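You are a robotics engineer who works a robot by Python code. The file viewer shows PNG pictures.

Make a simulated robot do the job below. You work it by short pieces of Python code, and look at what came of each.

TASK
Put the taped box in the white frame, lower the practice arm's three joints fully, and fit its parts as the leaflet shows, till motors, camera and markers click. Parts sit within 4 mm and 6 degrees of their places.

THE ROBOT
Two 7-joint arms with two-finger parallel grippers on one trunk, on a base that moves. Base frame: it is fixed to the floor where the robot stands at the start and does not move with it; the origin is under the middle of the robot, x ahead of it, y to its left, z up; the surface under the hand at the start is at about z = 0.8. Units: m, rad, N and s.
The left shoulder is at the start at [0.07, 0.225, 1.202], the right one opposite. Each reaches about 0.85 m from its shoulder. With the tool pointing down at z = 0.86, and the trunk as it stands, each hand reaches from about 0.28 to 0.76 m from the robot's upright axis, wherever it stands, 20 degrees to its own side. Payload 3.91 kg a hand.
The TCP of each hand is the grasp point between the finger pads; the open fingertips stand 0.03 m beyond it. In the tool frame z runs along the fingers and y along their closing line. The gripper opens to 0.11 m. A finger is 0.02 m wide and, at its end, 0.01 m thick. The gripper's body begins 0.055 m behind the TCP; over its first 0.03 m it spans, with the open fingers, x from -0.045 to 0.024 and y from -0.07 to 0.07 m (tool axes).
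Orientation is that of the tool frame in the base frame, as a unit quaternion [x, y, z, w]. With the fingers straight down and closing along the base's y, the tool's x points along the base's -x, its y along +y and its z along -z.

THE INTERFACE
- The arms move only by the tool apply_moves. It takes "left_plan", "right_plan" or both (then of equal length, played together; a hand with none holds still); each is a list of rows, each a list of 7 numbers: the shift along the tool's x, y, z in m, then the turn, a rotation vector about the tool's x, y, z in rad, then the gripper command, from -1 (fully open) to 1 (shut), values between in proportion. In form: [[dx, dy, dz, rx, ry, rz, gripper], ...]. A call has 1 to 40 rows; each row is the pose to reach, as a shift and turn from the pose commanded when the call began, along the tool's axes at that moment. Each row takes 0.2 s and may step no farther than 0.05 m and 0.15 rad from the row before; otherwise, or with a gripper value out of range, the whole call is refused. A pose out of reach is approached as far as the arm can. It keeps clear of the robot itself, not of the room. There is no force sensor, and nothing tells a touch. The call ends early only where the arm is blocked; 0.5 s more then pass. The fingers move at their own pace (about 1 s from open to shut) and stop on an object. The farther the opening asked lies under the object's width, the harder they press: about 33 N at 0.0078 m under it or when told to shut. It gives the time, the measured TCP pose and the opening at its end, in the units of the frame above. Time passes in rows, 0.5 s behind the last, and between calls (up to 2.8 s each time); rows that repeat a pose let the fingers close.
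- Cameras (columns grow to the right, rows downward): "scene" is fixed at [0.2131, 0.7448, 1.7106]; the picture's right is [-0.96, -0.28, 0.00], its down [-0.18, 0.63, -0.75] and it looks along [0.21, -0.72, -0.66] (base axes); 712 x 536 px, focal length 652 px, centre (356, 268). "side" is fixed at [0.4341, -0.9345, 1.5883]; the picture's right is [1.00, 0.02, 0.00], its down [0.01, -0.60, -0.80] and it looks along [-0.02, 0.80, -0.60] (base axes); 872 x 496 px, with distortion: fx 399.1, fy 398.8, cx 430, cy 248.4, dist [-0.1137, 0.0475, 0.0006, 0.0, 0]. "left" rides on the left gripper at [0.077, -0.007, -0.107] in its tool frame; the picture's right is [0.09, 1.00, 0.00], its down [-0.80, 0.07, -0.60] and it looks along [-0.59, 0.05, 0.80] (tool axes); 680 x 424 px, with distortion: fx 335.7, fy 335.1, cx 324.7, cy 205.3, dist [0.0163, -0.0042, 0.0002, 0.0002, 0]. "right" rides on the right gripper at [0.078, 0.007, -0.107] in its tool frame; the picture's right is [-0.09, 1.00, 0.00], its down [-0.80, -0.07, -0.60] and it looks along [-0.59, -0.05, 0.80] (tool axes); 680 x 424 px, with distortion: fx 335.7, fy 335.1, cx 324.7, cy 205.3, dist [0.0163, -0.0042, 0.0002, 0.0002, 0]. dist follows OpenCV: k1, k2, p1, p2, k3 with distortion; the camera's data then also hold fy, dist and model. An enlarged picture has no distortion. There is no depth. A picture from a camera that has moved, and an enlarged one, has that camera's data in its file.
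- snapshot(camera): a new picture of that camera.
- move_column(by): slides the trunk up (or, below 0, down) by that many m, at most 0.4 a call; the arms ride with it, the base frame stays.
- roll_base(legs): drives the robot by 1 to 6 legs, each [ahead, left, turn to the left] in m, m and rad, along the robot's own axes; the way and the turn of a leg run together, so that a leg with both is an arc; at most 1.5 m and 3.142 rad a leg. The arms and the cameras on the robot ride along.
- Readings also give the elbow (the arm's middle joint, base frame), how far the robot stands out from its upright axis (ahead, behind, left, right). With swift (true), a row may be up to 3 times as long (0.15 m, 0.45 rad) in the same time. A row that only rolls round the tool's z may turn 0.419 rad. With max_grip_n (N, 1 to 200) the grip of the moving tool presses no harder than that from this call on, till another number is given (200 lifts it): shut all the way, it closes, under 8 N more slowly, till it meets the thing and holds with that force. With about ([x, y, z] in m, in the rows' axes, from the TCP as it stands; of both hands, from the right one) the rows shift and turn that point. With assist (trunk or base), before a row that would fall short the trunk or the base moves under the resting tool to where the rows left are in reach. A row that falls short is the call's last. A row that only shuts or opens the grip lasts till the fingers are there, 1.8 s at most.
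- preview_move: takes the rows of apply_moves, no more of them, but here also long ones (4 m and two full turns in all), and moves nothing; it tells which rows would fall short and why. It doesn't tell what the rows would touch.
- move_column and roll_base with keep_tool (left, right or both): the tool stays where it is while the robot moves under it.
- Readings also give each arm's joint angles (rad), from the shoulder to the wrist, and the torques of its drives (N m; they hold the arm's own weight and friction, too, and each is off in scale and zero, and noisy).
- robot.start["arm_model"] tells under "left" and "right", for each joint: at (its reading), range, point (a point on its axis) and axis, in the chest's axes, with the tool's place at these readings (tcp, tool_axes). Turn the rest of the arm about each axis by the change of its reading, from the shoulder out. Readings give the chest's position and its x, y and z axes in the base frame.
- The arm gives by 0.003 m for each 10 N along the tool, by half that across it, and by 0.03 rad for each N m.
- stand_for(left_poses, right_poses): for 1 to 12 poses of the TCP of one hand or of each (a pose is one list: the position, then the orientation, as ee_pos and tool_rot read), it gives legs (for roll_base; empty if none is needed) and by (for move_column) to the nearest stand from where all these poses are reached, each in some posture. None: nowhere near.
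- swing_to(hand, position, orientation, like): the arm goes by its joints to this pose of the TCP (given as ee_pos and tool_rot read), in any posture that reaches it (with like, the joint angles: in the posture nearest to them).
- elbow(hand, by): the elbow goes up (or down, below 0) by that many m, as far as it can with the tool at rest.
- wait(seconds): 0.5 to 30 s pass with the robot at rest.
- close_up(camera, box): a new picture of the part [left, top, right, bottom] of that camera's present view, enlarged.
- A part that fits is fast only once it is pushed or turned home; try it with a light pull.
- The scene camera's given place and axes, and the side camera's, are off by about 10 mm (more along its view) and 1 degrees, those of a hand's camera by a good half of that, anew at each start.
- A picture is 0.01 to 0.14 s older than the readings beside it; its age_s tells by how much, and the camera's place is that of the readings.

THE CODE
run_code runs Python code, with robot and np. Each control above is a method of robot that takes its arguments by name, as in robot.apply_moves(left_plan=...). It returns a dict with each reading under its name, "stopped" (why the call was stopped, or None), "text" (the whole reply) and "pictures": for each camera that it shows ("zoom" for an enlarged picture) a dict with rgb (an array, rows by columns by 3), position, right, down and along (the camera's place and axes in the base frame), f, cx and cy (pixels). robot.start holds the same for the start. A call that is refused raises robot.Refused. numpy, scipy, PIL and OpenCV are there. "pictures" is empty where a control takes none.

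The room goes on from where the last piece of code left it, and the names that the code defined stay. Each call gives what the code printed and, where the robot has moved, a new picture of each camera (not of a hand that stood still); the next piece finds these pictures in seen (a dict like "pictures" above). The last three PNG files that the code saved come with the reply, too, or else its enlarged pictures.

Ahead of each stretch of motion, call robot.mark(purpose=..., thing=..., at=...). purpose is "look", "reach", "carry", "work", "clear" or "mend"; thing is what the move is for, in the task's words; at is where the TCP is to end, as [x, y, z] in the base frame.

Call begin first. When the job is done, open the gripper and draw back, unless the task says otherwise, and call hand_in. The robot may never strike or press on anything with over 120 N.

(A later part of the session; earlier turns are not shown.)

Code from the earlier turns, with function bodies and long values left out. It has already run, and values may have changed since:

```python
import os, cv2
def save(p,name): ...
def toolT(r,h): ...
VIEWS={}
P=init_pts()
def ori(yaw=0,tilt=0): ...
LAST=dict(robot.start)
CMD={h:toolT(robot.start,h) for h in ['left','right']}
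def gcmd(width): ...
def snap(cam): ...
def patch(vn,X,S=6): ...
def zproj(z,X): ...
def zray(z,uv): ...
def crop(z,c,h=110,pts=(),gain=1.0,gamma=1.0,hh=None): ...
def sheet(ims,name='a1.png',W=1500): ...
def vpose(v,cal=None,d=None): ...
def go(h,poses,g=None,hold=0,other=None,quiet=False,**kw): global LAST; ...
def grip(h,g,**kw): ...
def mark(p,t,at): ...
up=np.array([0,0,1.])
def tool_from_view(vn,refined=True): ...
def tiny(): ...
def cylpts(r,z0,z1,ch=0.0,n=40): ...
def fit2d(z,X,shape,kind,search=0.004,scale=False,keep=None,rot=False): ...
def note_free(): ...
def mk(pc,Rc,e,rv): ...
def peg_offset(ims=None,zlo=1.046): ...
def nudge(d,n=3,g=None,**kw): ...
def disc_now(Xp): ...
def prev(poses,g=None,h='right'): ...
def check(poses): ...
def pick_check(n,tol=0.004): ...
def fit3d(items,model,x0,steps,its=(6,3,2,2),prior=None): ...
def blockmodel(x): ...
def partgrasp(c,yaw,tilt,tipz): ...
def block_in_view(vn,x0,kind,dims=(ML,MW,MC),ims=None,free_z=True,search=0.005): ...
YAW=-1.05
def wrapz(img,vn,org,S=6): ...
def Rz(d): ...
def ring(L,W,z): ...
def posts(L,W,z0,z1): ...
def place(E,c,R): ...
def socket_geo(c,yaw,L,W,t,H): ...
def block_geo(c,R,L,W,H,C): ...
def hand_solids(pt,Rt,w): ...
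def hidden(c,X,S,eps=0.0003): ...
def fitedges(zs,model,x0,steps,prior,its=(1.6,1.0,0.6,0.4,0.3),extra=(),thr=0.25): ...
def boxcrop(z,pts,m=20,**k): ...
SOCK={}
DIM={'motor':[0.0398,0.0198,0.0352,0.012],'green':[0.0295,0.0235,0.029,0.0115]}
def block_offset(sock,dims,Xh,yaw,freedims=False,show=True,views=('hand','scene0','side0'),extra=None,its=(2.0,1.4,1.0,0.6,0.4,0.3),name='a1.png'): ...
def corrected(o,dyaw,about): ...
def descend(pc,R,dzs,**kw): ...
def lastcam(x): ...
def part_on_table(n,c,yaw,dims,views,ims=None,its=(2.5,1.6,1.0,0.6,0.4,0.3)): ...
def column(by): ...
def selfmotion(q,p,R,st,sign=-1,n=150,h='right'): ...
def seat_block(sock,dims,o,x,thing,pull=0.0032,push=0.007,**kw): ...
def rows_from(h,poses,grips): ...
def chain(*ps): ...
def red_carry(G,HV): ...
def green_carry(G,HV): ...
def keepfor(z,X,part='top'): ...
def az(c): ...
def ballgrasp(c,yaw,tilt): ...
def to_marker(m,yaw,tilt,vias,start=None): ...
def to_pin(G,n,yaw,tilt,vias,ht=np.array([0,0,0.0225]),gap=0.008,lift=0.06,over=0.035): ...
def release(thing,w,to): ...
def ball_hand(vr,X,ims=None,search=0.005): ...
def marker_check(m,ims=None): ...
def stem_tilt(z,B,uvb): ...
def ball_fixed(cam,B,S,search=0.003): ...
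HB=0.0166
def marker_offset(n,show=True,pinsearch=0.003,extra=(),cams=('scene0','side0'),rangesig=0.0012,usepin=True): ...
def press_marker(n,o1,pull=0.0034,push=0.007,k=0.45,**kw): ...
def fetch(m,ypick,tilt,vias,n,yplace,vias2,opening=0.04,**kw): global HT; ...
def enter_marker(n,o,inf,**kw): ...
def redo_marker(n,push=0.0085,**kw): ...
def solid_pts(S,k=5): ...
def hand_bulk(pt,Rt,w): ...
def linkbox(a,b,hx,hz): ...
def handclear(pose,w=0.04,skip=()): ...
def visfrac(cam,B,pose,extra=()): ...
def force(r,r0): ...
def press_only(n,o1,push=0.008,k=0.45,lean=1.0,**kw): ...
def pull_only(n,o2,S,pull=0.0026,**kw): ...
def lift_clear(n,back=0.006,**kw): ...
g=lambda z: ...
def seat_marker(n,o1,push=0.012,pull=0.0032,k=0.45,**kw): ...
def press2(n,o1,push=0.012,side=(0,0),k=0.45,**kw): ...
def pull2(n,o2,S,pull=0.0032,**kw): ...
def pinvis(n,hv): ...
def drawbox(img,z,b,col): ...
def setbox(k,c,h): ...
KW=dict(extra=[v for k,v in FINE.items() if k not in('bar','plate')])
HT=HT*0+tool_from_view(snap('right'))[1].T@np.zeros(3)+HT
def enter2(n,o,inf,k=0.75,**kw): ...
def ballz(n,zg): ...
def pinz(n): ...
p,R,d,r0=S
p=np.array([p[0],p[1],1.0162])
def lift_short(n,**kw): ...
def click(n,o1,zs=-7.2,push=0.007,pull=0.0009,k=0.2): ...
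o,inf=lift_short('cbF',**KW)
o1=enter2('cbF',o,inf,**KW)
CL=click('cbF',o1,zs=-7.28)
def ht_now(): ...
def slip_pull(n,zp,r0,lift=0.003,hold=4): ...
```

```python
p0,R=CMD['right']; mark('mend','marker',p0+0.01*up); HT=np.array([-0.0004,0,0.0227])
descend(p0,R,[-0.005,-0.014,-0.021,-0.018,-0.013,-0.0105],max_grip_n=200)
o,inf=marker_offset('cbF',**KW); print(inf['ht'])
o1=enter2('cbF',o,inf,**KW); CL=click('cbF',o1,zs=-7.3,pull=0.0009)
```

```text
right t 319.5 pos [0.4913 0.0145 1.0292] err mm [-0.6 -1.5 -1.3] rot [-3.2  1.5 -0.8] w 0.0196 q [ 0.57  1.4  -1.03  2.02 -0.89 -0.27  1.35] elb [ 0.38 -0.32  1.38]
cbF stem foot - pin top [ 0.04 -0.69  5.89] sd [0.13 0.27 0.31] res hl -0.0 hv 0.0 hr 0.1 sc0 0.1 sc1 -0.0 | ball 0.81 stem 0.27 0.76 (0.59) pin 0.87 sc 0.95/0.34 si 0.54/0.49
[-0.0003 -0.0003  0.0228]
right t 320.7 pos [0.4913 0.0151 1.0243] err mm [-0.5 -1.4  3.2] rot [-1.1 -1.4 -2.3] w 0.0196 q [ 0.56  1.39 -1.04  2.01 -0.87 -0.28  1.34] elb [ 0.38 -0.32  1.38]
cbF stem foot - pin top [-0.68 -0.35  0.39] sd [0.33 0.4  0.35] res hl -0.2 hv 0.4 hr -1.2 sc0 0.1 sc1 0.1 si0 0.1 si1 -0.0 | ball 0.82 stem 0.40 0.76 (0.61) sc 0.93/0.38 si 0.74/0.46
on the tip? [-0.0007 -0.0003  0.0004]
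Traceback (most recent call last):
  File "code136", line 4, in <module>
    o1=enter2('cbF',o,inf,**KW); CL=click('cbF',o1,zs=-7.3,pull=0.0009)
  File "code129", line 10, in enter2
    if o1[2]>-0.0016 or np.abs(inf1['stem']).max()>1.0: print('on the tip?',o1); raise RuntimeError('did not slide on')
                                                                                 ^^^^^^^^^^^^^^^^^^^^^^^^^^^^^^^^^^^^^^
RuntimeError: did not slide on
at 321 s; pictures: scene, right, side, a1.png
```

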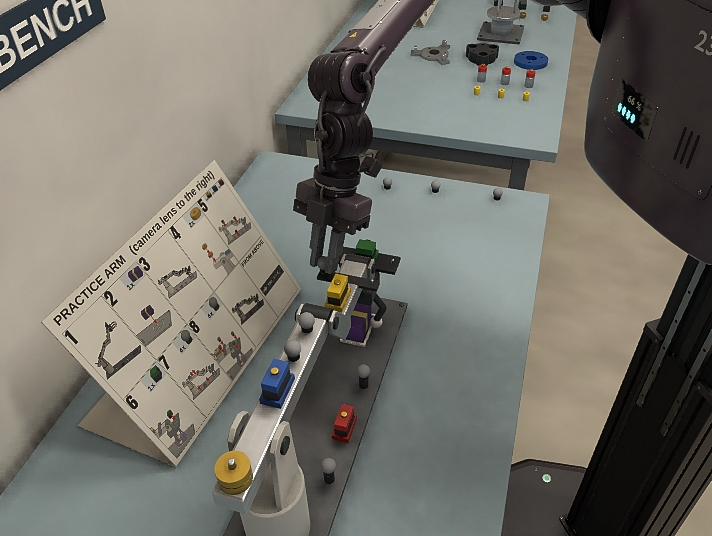

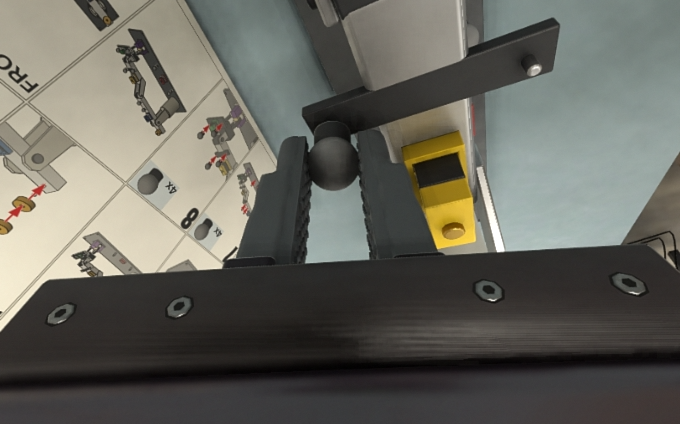

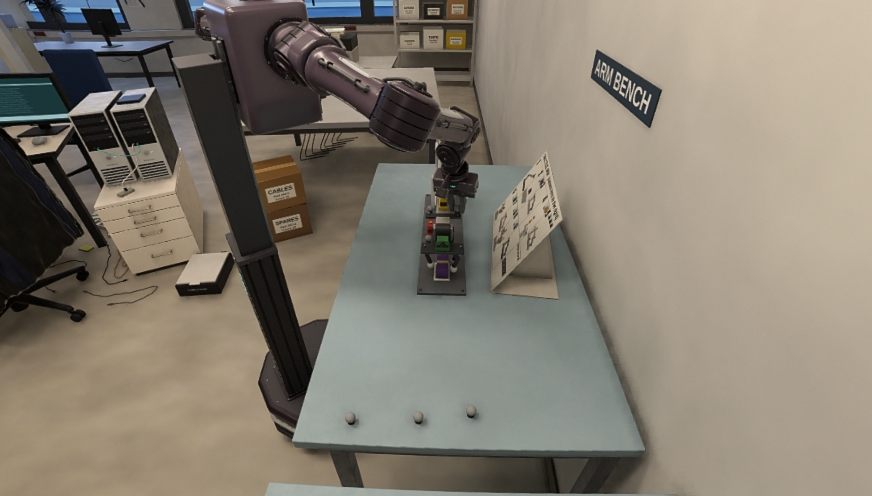

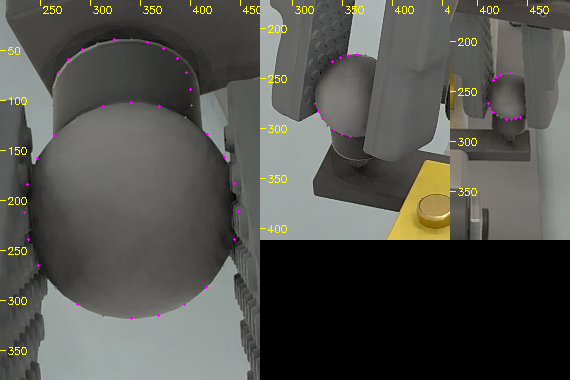

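```python
p0,R=CMD['right']; mark('mend','marker',p0+[0.0005,0.0009,0])
go('right',[(p0+np.array(d),R) for d in ([0.0002,0.0003,0.003],[0.0006,0.001,0.0038],[0.0006,0.001,0.003],[0.0005,0.0009,0.0015],[0.0005,0.0009,0.0003])])
o1,inf1=marker_offset('cbF',usepin=False,**KW); print(ballz('cbF',o1[2]))
```

```text
right t 322.0 pos [0.4925 0.0162 1.0207] err mm [ 0.2 -1.2 -0.7] rot [-1.9  2.5  1.1] w 0.0196 q [ 0.56  1.38 -1.04  2.   -0.87 -0.28  1.33] elb [ 0.38 -0.32  1.37]
cbF stem foot - pin top [ 0.35  1.04 -3.16] sd [0.33 0.4  0.36] res hl -0.2 hv -0.5 hr 0.3 sc0 0.1 sc1 -0.0 si0 0.2 si1 0.1 | ball 0.81 stem 0.12 0.84 (0.55) sc 0.96/0.38 si 0.65/0.46
(np.float64(-3.95), 0.82)
at 322 s; pictures: scene, right, side, a1.png
```

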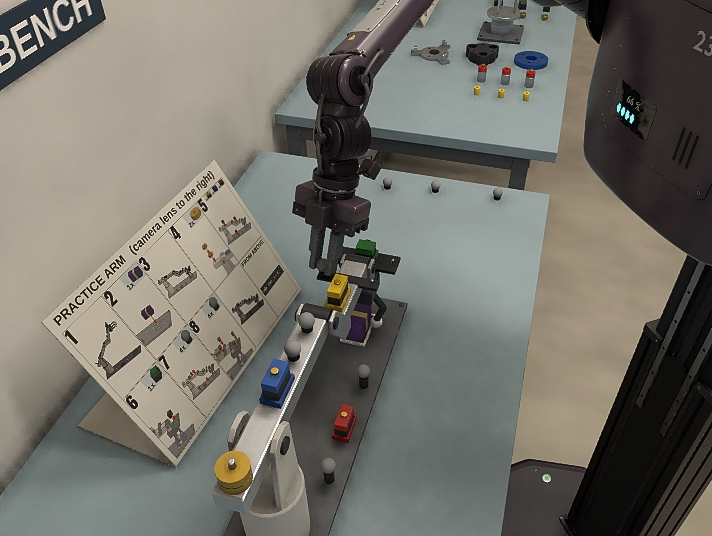

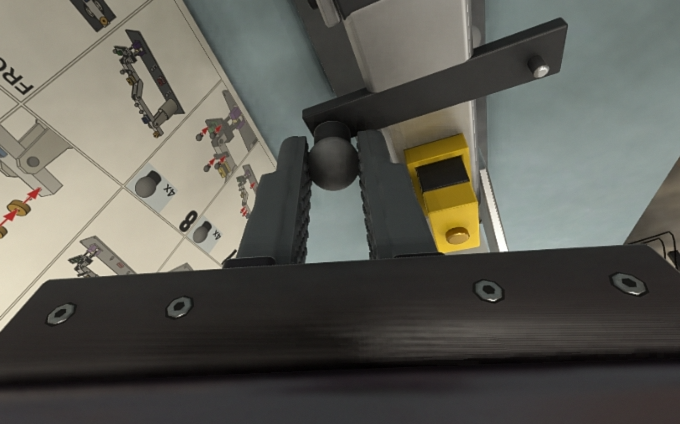

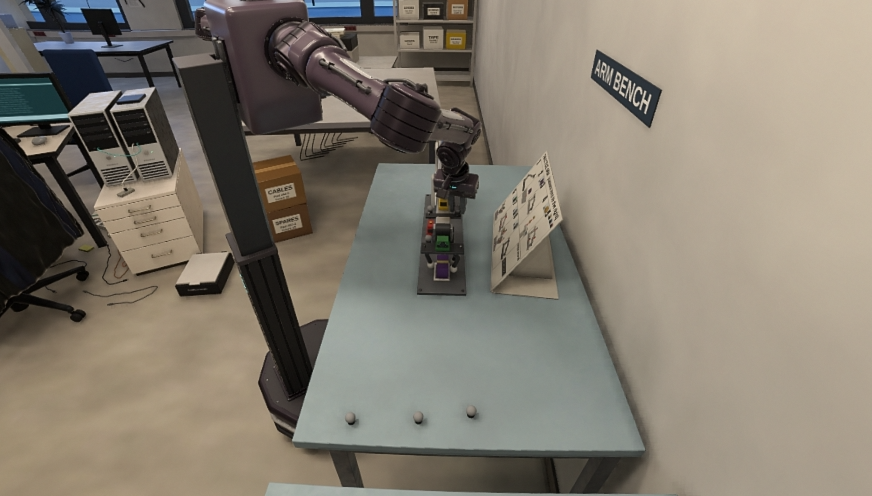

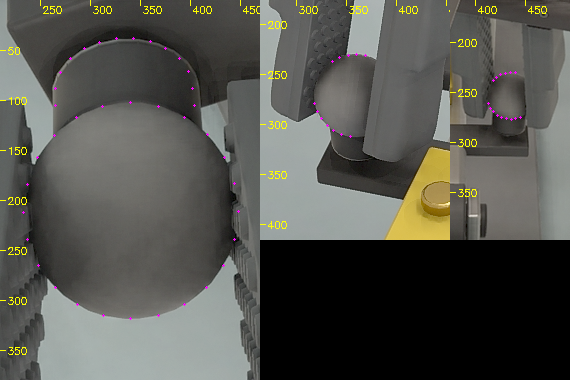

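```python
p0,R=CMD['right']; r0=LAST; foot=p0+R@inf1['ht']-HB*up; R2=ori(72,19.8); p1=foot+R2@R.T@(p0-foot)+[-0.0002,-0.0004,0]; p=p1-0.0046*up
mark('work','marker',p); push=0.007
descend(p,R2,[-0.003,push*.15,push*.45,push*.75,push],quiet=True); zp=ballz('cbF',-0.0073); print('pressed',zp,force(LAST,r0)[0],'seat cmd',p)
descend(p,R2,[push*.5,push*.2,0,-0.0005,-0.0009],quiet=True); z3=ballz('cbF',-0.0073); print('pulled',z3,force(LAST,r0)[0])
z=patch(snap('right'),P['cbF'],6); save(np.clip(255*(z['rgb']/255.)**0.5,0,255).astype(np.uint8),'a2.png')
```

```text
pressed (np.float64(-7.42), 0.96) [  2.5   4.1 -21.3] seat cmd [0.4918 0.0159 1.0165]
pulled (np.float64(-7.4), 0.92) [ 0.7  2.4 -2.4]
at 324 s; pictures: scene, right, side, a2.png
```

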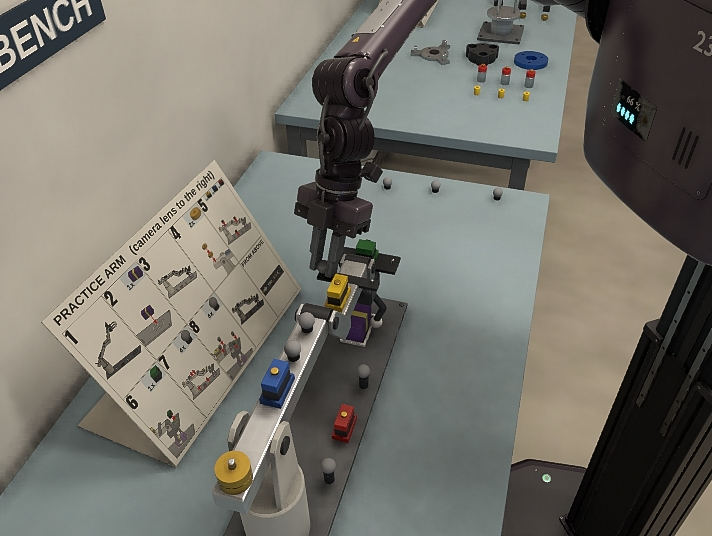

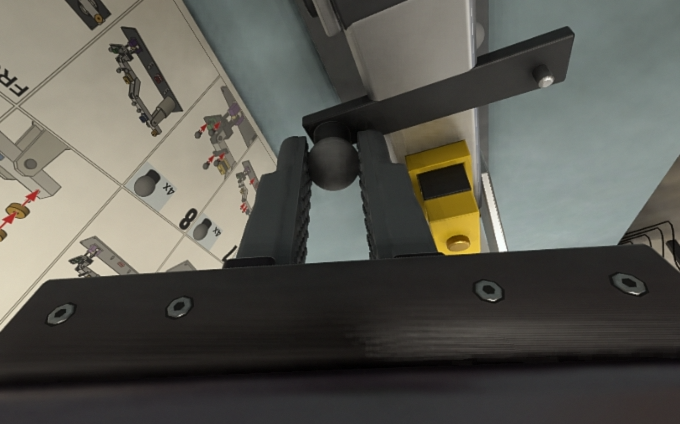

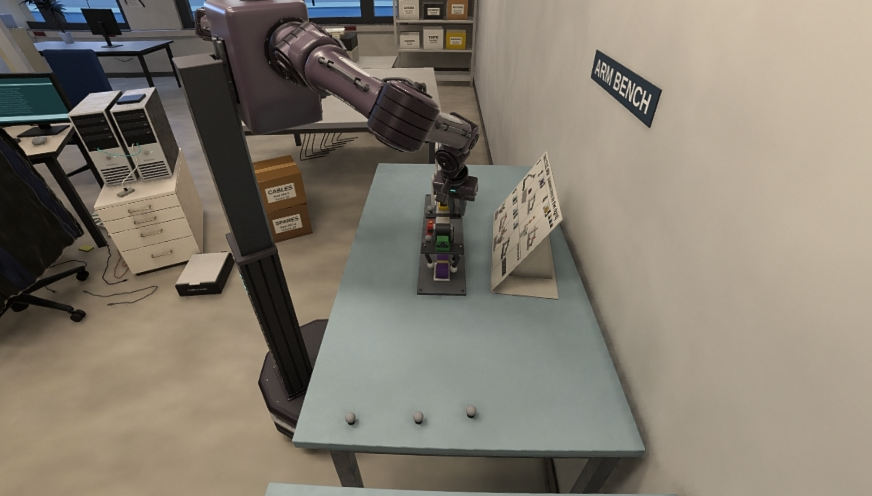

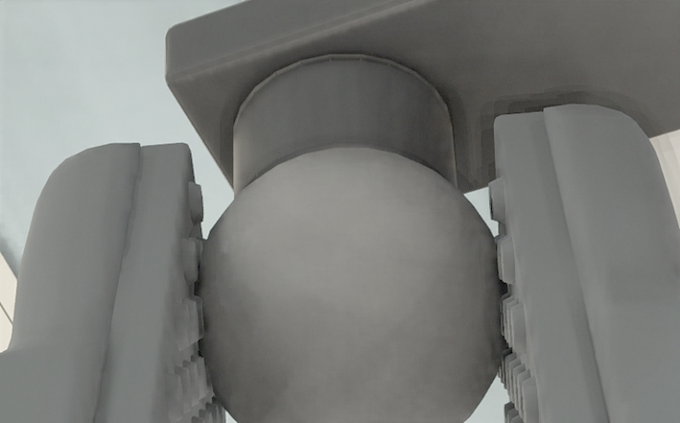

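```python
def step_pull(n,dz,r0,zs=-0.0073):
    p0,R=CMD['right']; descend(p0,R,[-dz*.5,-dz],quiet=True); z3=ballz(n,zs); F=force(LAST,r0); print('cmd z %.4f'%CMD['right'][0][2],'ball',z3,'force',*F); return z3,F[0]
step_pull('cbF',0.0014,r0)
s=robot.snapshot(camera='right'); print([k for k in s if k!='pictures'],s['text'][:300]); tiny()
```

```text
cmd z 1.0188 ball (np.float64(-4.74), 0.81) force [ 1.   1.9 -3.2] [ 0.41 -0.29 -0.01 -0.19 -0.07  0.02 -0.1 ]
['stopped', 'text', 'taken'] taken
at 325 s; pictures: scene, right, side, t.png
```

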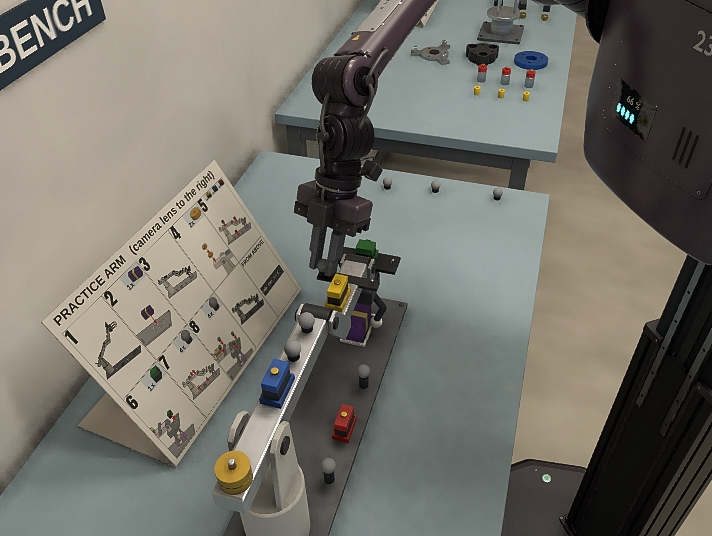

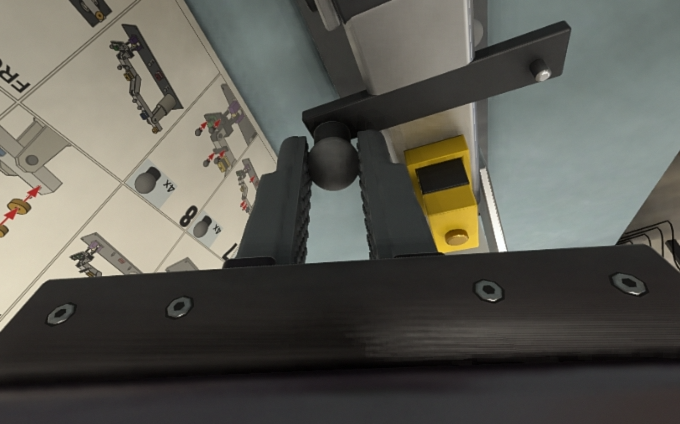

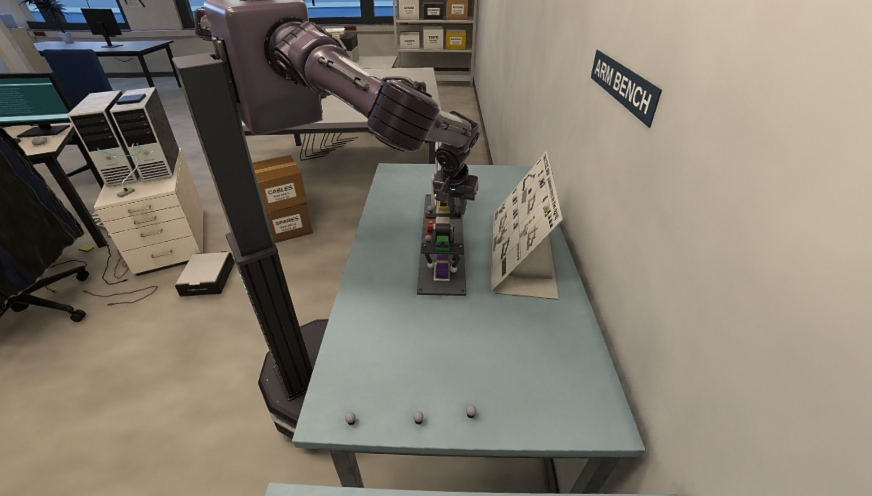

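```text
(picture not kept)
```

```python
o,inf=lift_short('cbF',**KW); print(inf['ht']); rfree=LAST
o[1]-=0.0001
o1=enter2('cbF',o,inf,**KW); zb=ballz('cbF',o1[2]); print('entered',zb,force(LAST,rfree)[0])
p0,R=CMD['right']; p=np.array([p0[0],p0[1],1.0164]); r0=LAST; mark('work','marker',p)
descend(p,R,[-0.002,-0.0003,0.0008],quiet=True); print('touch',ballz('cbF',-0.007),force(LAST,rfree)[0],force(LAST,r0)[0],p)
z=patch(snap('right'),P['cbF'],6); save(np.clip(255*(z['rgb']/255.)**0.5,0,255).astype(np.uint8),'a2.png')
```

```text
right t 326.6 pos [0.4916 0.0157 1.0278] err mm [-0.2 -0.2 -1.5] rot [ 1.  -1.5 -0.3] w 0.0196 q [ 0.54  1.43 -1.03  2.04 -0.82 -0.26  1.33] elb [ 0.38 -0.32  1.39]
cbF stem foot - pin top [-0.9   0.82  5.84] sd [0.13 0.27 0.3 ] res hl -0.0 hv 0.0 hr -1.0 sc0 0.1 sc1 0.0 | ball 0.81 stem 0.20 0.47 (0.58) pin 1.00 sc 0.94/0.38 si 0.59/0.49
[-0.0004 -0.0003  0.0228]
right t 328.1 pos [0.4916 0.0157 1.0207] err mm [-0.8  0.3  0.7] rot [1.4 1.3 0.2] w 0.0196 q [ 0.52  1.41 -1.04  2.01 -0.8  -0.26  1.31] elb [ 0.38 -0.32  1.38]
cbF stem foot - pin top [ 0.89 -1.37 -4.34] sd [0.46 0.86 0.83] res hl 0.8 hv -0.4 hr -0.4 sc0 -0.1 sc1 0.0 | ball 0.82 stem 0.12 0.48 (0.60) sc 0.96/0.39 si 0.53/0.44
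entered (np.float64(-2.86), 0.91) [ 0.2 -1.5  1.4]
touch (np.float64(-7.34), 0.92) [ 2.6  3.4 -4.8] [ 2.3  4.9 -6.2] [0.4924 0.0154 1.0164]
at 329 s; pictures: scene, right, side, a1.png, a2.png
```

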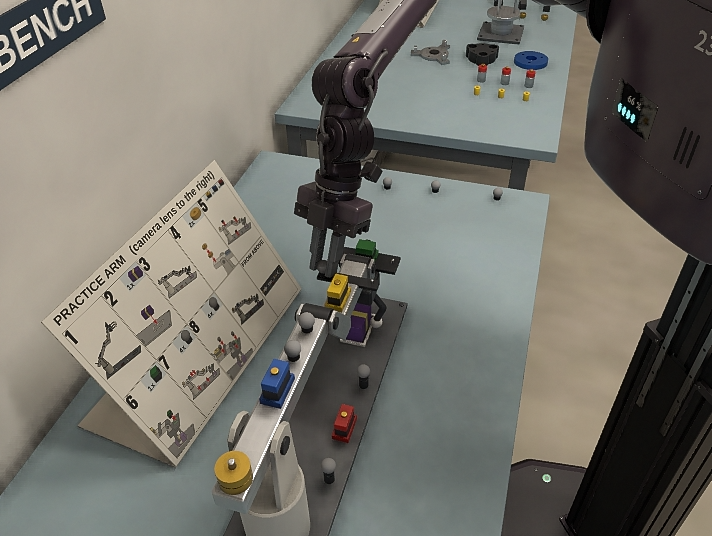

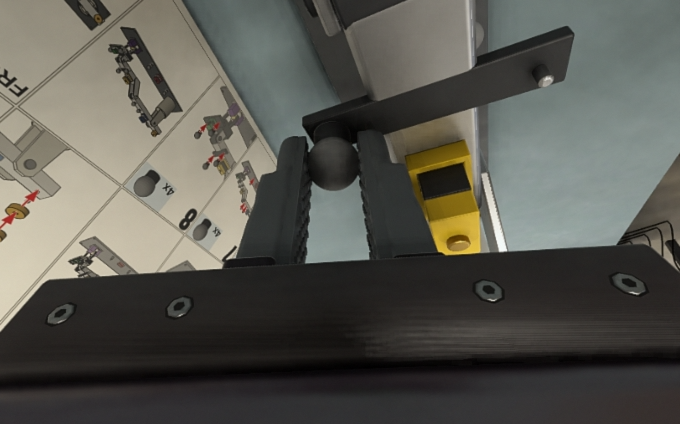

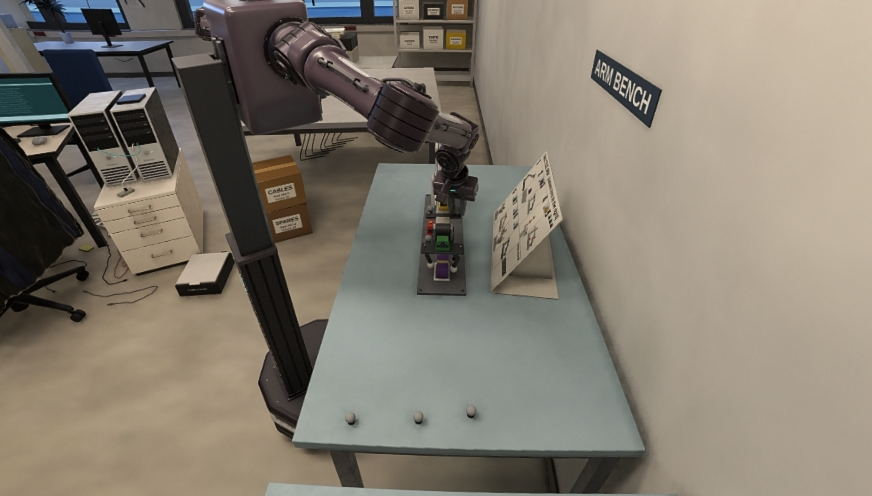

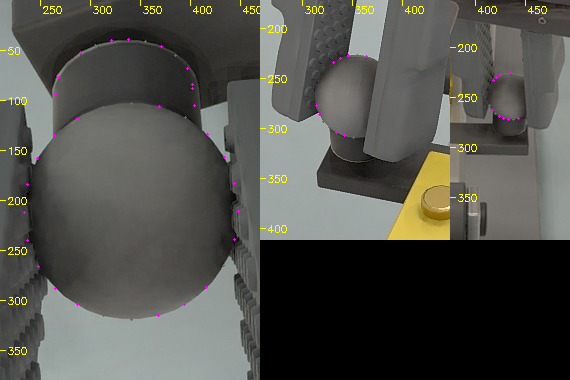

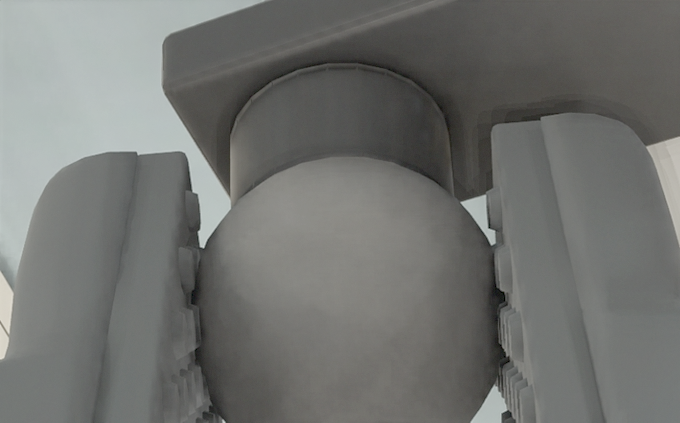

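```python
descend(p,R,[-0.0003,-0.0008,-0.0012],quiet=True); print('pull',ballz('cbF',-0.0068),force(LAST,rfree)[0],force(LAST,r0)[0])
z=patch(snap('right'),P['cbF'],6); save(np.clip(255*(z['rgb']/255.)**0.5,0,255).astype(np.uint8),'a2.png')
```

```text
pull (np.float64(-7.38), 0.96) [ 1.1 -2.   8.2] [ 0.9 -0.6  6.8]
at 330 s; pictures: scene, side, a2.png
```

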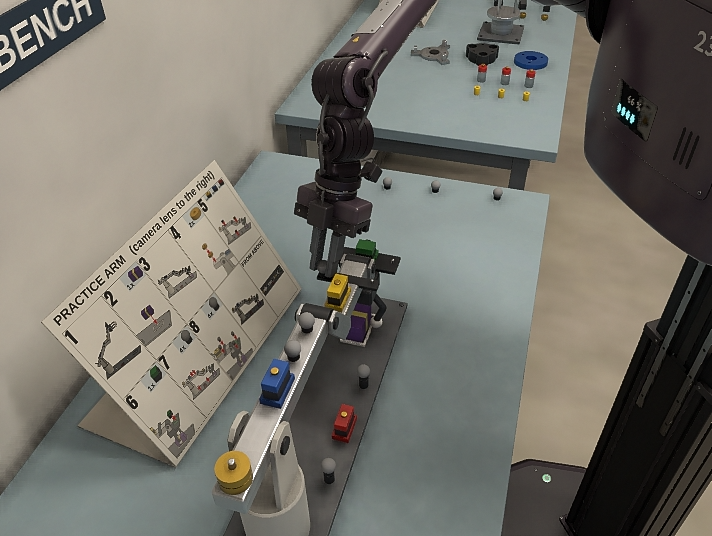

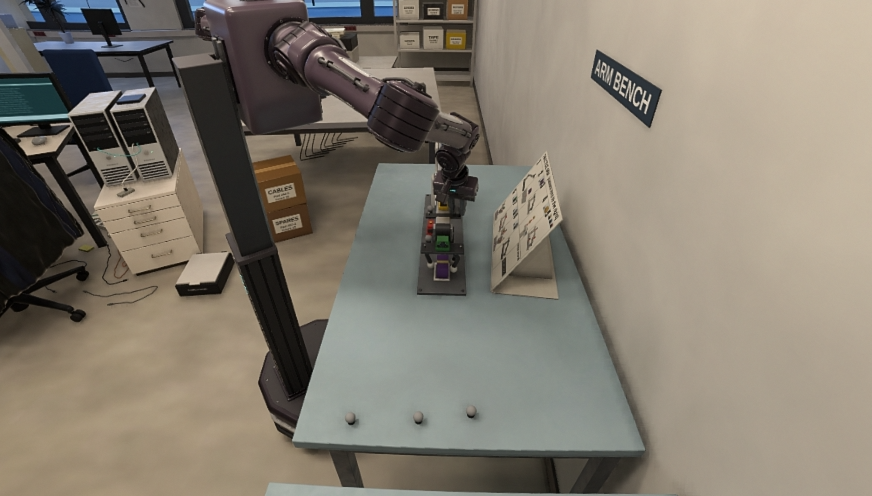

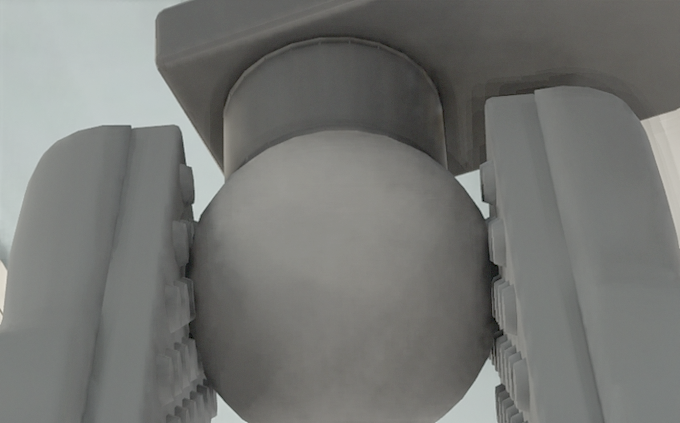

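```python
descend(p,R,[0.001,0.004,0.007,0.004,0.0015,0,-0.0005,-0.0009],quiet=True); print('pull',ballz('cbF',-0.0068),force(LAST,rfree)[0],force(LAST,r0)[0],pinz('cbN'),pinz('ppN'))
z=patch(snap('right'),P['cbF'],6); save(np.clip(255*(z['rgb']/255.)**0.5,0,255).astype(np.uint8),'a2.png')
```

```text
pull (np.float64(-7.3), 0.98) [ 2.8 -0.2  2.2] [2.5 1.2 0.8] (np.float64(0.11), 0.7) (np.float64(0.19), 0.94)
at 331 s; pictures: scene, side, a2.png
```

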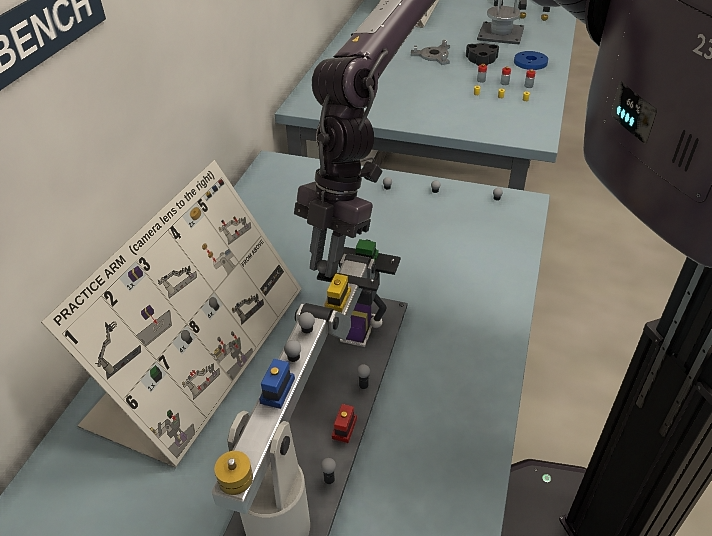

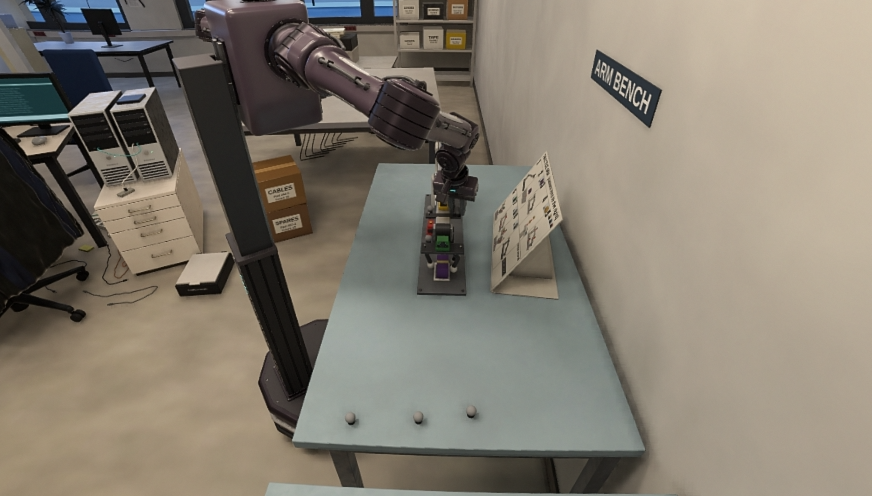

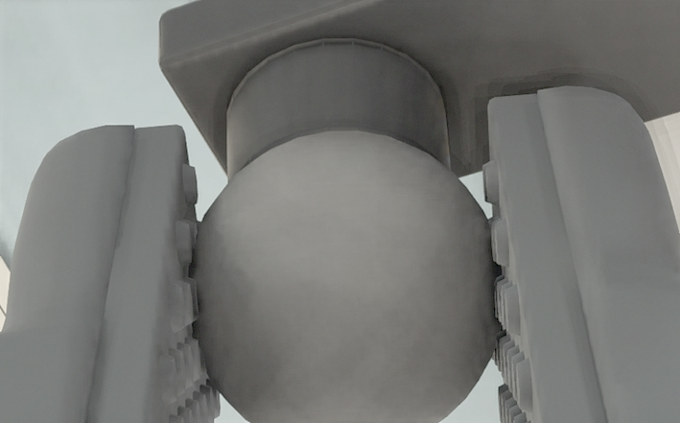

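```python
p0,R=CMD['right']; descend(p0,R,[-0.0005],quiet=True); print('pull',ballz('cbF',-0.0068),force(LAST,rfree)[0],force(LAST,r0)[0]); tiny()
```

```text
pull (np.float64(-7.28), 0.96) [1.5 0.4 6. ] [1.3 1.9 4.5]
at 332 s; pictures: scene, side, t.png
```

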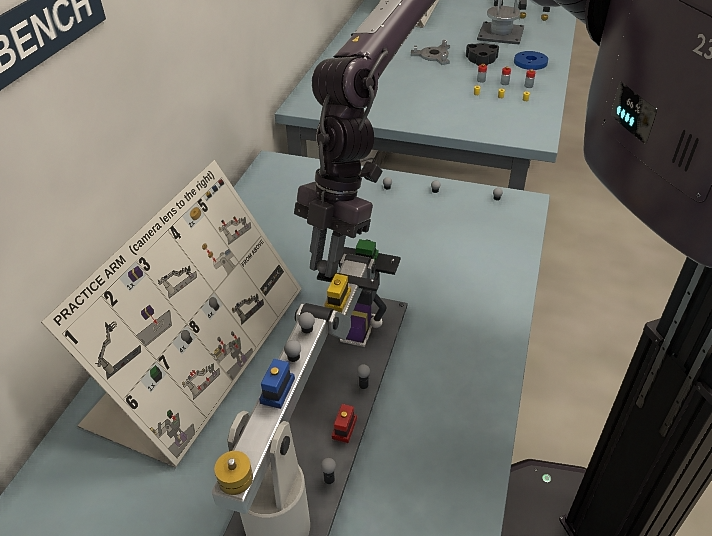

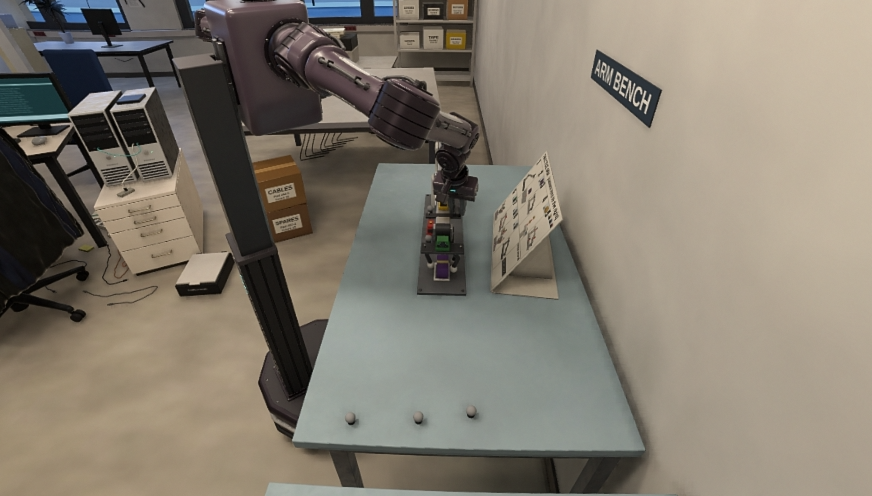

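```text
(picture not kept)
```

```python
cs=vpose(VIEWS['scene0'])[0]; Rs=vpose(VIEWS['scene0'])[1]
def perp(n,X):
    B0=P[n]+up*(HB-0.0073); d=(B0-cs)/np.linalg.norm(B0-cs); f1=np.cross(d,up); f1/=np.linalg.norm(f1); f2=np.cross(d,f1); v=X-B0; return np.round(1000*np.array([v@f1,v@f2]),2)
old={'pL':[(0.17,-0.63,-8.41),(0.09,-0.38,-7.87),(-0.05,0.14,-6.91),(-0.3,0.45,-6.22),(-0.21,0.17,-6.82),(-0.15,-0.16,-7.16)],'pR':[(0.36,-0.41,-7.85),(0.32,-0.73,-7.96),(0.22,-0.45,-7.74),(0.29,-0.41,-7.65)],
'cbF':[(-0.47,0.56,-6.71),(-0.3,-0.33,-7.63),(-0.27,0,-7.36),(-0.19,-0.27,-7.47),(-0.1,-0.18,-7.45)]}
for n,L in old.items(): print(n,'when gripped',[perp(n,P[n]+up*HB+np.array(v)/1000).tolist() for v in L])
ims=[]
for n in('U1','U2','pL','pR'):
    out=[]
    for rep in range(2):
        B0=P[n]+up*(HB-0.0073); pt,Rt=toolT(LAST,'right'); bf=ball_fixed('scene0',B0,hand_bulk(pt,Rt,0.02)); c,d=zray(bf['z'],bf['uv']); out.append((perp(n,c+d*np.linalg.norm(B0-c)).tolist(),round(bf['inl'],2)))
    print(n,'now',out); ims.append(crop(bf['z'],bf['uv']+[0,30],70,bf['pts'],gamma=0.6,hh=110))
sheet([cv2.resize(i,None,fx=2.5,fy=2.5,interpolation=cv2.INTER_CUBIC) for i in ims])
```

```text
pL when gripped [[0.08, 0.02], [0.06, -0.04], [-0.01, -0.07], [0.11, -0.1], [0.13, -0.04], [0.2, -0.15]]
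pR when gripped [[-0.23, -0.04], [-0.1, -0.2], [-0.09, -0.11], [-0.16, -0.15]]
cbF when gripped [[0.24, 0.02], [0.4, 0.11], [0.25, 0.11], [0.27, 0.0], [0.16, 0.02]]
U1 now [([-0.07, -0.94], 0.94), ([-0.08, -0.94], 0.95)]
U2 now [([0.11, -1.13], 0.95), ([0.11, -1.13], 0.95)]
pL now [([0.35, -0.78], 0.89), ([0.34, -0.78], 0.89)]
pR now [([-0.25, -0.71], 0.95), ([-0.25, -0.71], 0.93)]
at 332 s; pictures: a1.png
```

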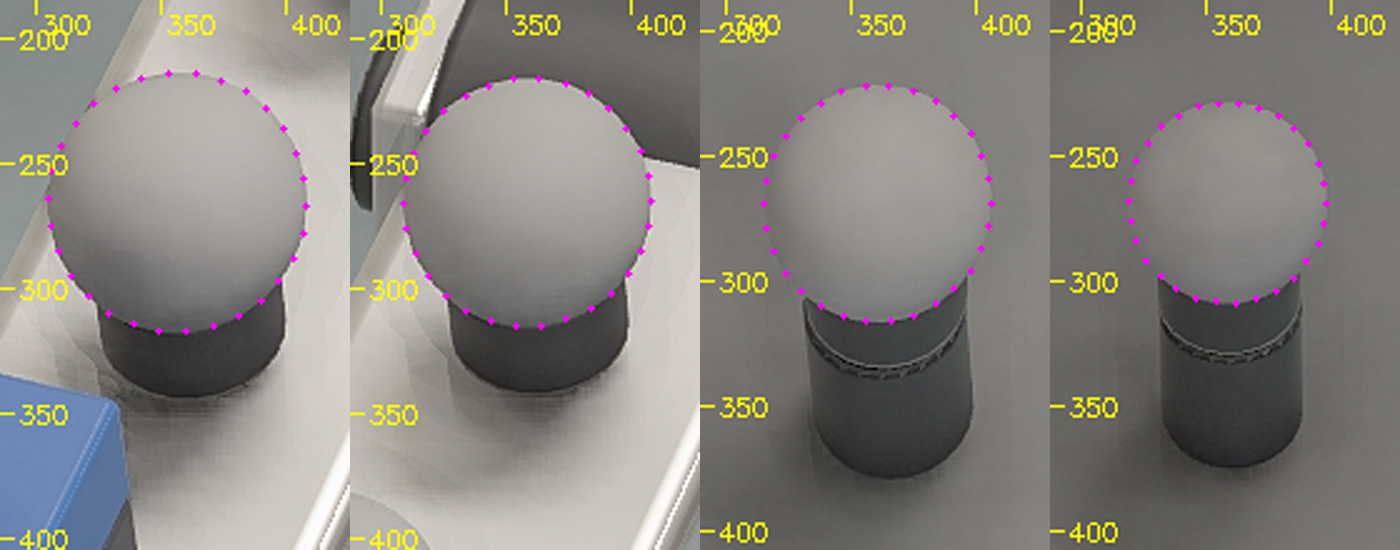

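```python
KW0=KW; KW={}
for n in('U1','U2','pL','pR','cbF'): print(n,ballz(n,-0.0073),ballz(n,-0.006))
KW=KW0
for n in('cbF',):
    B0=P[n]+up*(HB-0.0073); pt,Rt=toolT(LAST,'right'); bf=ball_fixed('scene0',B0,hand_bulk(pt,Rt,0.02)); c,d=zray(bf['z'],bf['uv']); print(perp(n,c+d*np.linalg.norm(B0-c)),bf['d'],c,cs)
for n in('pL','pR'):
    z=patch('scene0',P[n]); ps=cylpts(0.0075,-0.028,-0.008); b=fit2d(z,P[n],ps,'any',0.002,False,lambda rel,nr:abs(nr[:,1])<0.4); print(n,'post sides',b['d'],b['inl'])
tiny()
```

```text
U1 (np.float64(-5.87), 0.95) (np.float64(-5.85), 0.95)
U2 (np.float64(-5.66), 0.95) (np.float64(-5.69), 0.97)
pL (np.float64(-5.79), 0.89) (np.float64(-5.8), 0.89)
pR (np.float64(-6.17), 0.94) (np.float64(-6.2), 0.9)
cbF (np.float64(-7.28), 0.94) (np.float64(-7.25), 0.96)
[ 0.16 -0.01] [ 0.1558 -0.0226] [0.2213 0.7426 1.6892] [0.2213 0.7426 1.6892]
pL post sides [ 0.4971 -0.66  ] 0.6785714285714286
pR post sides [ 0.1662 -0.3238] 0.5263157894736842
at 332 s; pictures: t.png
```

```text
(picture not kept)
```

```python
p0,R=CMD['right']
B0=P['cbF']+up*(HB-0.0073); z0=patch('scene0',B0); s0=patch('side0',B0); h0=patch(snap('right'),P['cbF'],6)
mark('clear','marker',p0+[0,-0.01,0.05])
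go('right',[(p0-0.0012*up,R)]*1,quiet=True); r=grip('right',gcmd(0.034))
print(ballz('cbF',-0.0073),ballz('cbF',-0.0058))
z1=patch('scene0',B0); s1=patch('side0',B0); h1=patch(snap('right'),P['cbF'],6)
def big(z,X,w=60,h=75,k=4):
    u=np.round(zproj(z,X)[0]).astype(int); return cv2.resize(g(z)[u[1]-h+15:u[1]+h+15,u[0]-w:u[0]+w],None,fx=k,fy=k,interpolation=cv2.INTER_CUBIC)
sheet([big(z0,B0,k=3),big(z1,B0,k=3),big(s0,B0,40,50),big(s1,B0,40,50),g(h0),g(h1)],W=1400)
```

```text
right t 333.0 pos [0.4916 0.0158 1.0163] err mm [-0.8  0.4 -0.3] rot [-2.5  3.3  0.3] w 0.0345 q [ 0.62  1.41 -1.14  2.01 -0.79 -0.26  1.32] elb [ 0.38 -0.32  1.38]
(np.float64(-7.23), 1.0) (np.float64(-7.21), 0.99)
at 333 s; pictures: scene, right, side, a1.png
```

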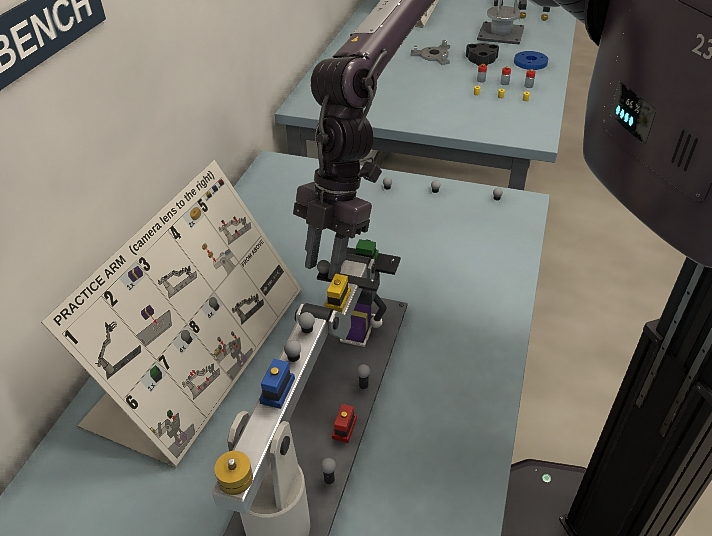

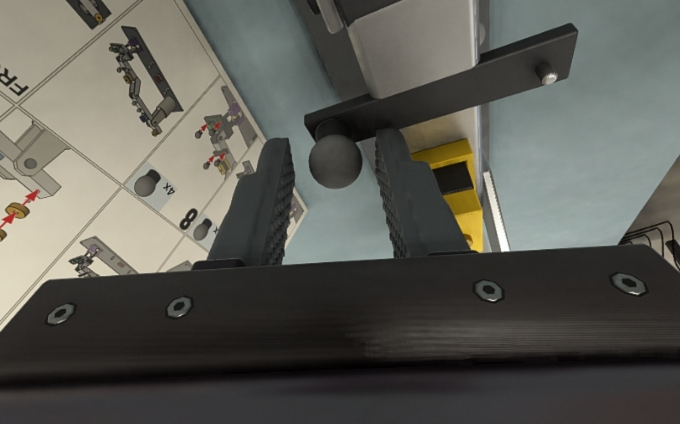

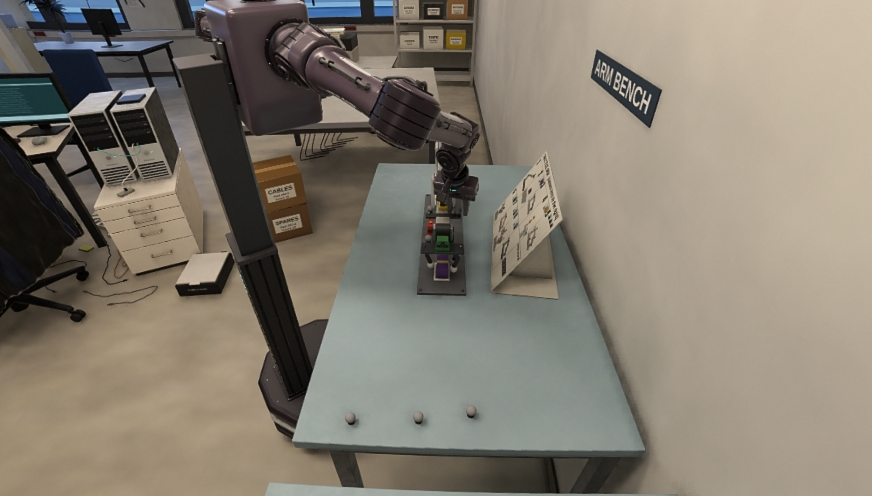

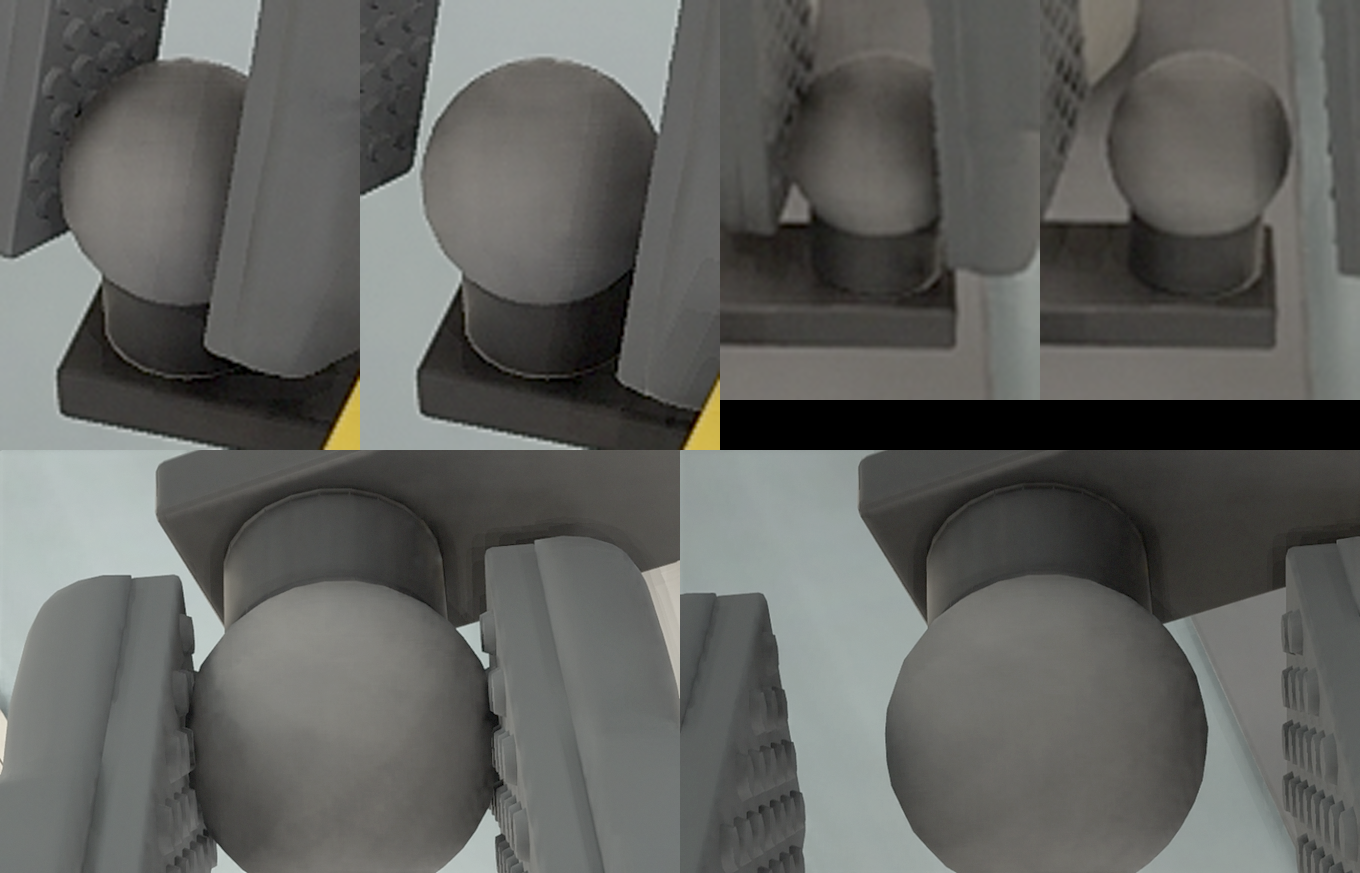

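```python
def avgpatch(cam,X,n=6):
    zs=[patch(cam,X) for i in range(n)]; z=dict(zs[0]); z['rgb']=np.mean([q['rgb'] for q in zs],0).astype(np.uint8); return z
def big2(z,X,w,h,k,gam=0.5,lo=None):
    u=np.round(zproj(z,X)[0]).astype(int); a=z['rgb'][max(0,u[1]-h):u[1]+h,max(0,u[0]-w):u[0]+w].astype(float)/255; a=a**gam; l,hh=np.percentile(a,0.5),np.percentile(a,99.5); a=np.clip((a-l)/(hh-l),0,1)
    return cv2.resize((a*255).astype(np.uint8),None,fx=k,fy=k,interpolation=cv2.INTER_CUBIC)
ims=[]
for n in('pL','pR','U1','U2','cbF'):
    X=P[n]-0.007*up; ims.append(big2(avgpatch('scene0',X),X,48,45,5))
for n in('pL','pR'):
    X=P[n]-0.003*up; ims.append(big2(avgpatch('side0',X),X,36,45,5))
sheet(ims,W=1500)
print(SOCK,DIM,YAW)
```

```text
{'blue': array([ 0.4585,  0.3022,  1.0535, 89.034 ,  0.0471,  0.0271,  0.0031,  0.0095]), 'yellow': array([ 0.4543,  0.0726,  0.9885, 89.1221,  0.0475,  0.0272,  0.0032,  0.01  ]), 'green': array([ 0.4517, -0.0777,  0.9485, -0.9111,  0.0372,  0.031 ,  0.0031,  0.0098]), 'red': array([ 0.4163,  0.1829,  0.8181, 89.0723,  0.0472,  0.0273,  0.0033,  0.0092])} {'motor': [0.0398, 0.0198, 0.0348, 0.011], 'green': [np.float64(0.029320830297260743), np.float64(0.02336057536105435), np.float64(0.029184410660917953), np.float64(0.011454453935595117)]} -1.05
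at 333 s; pictures: a1.png
```

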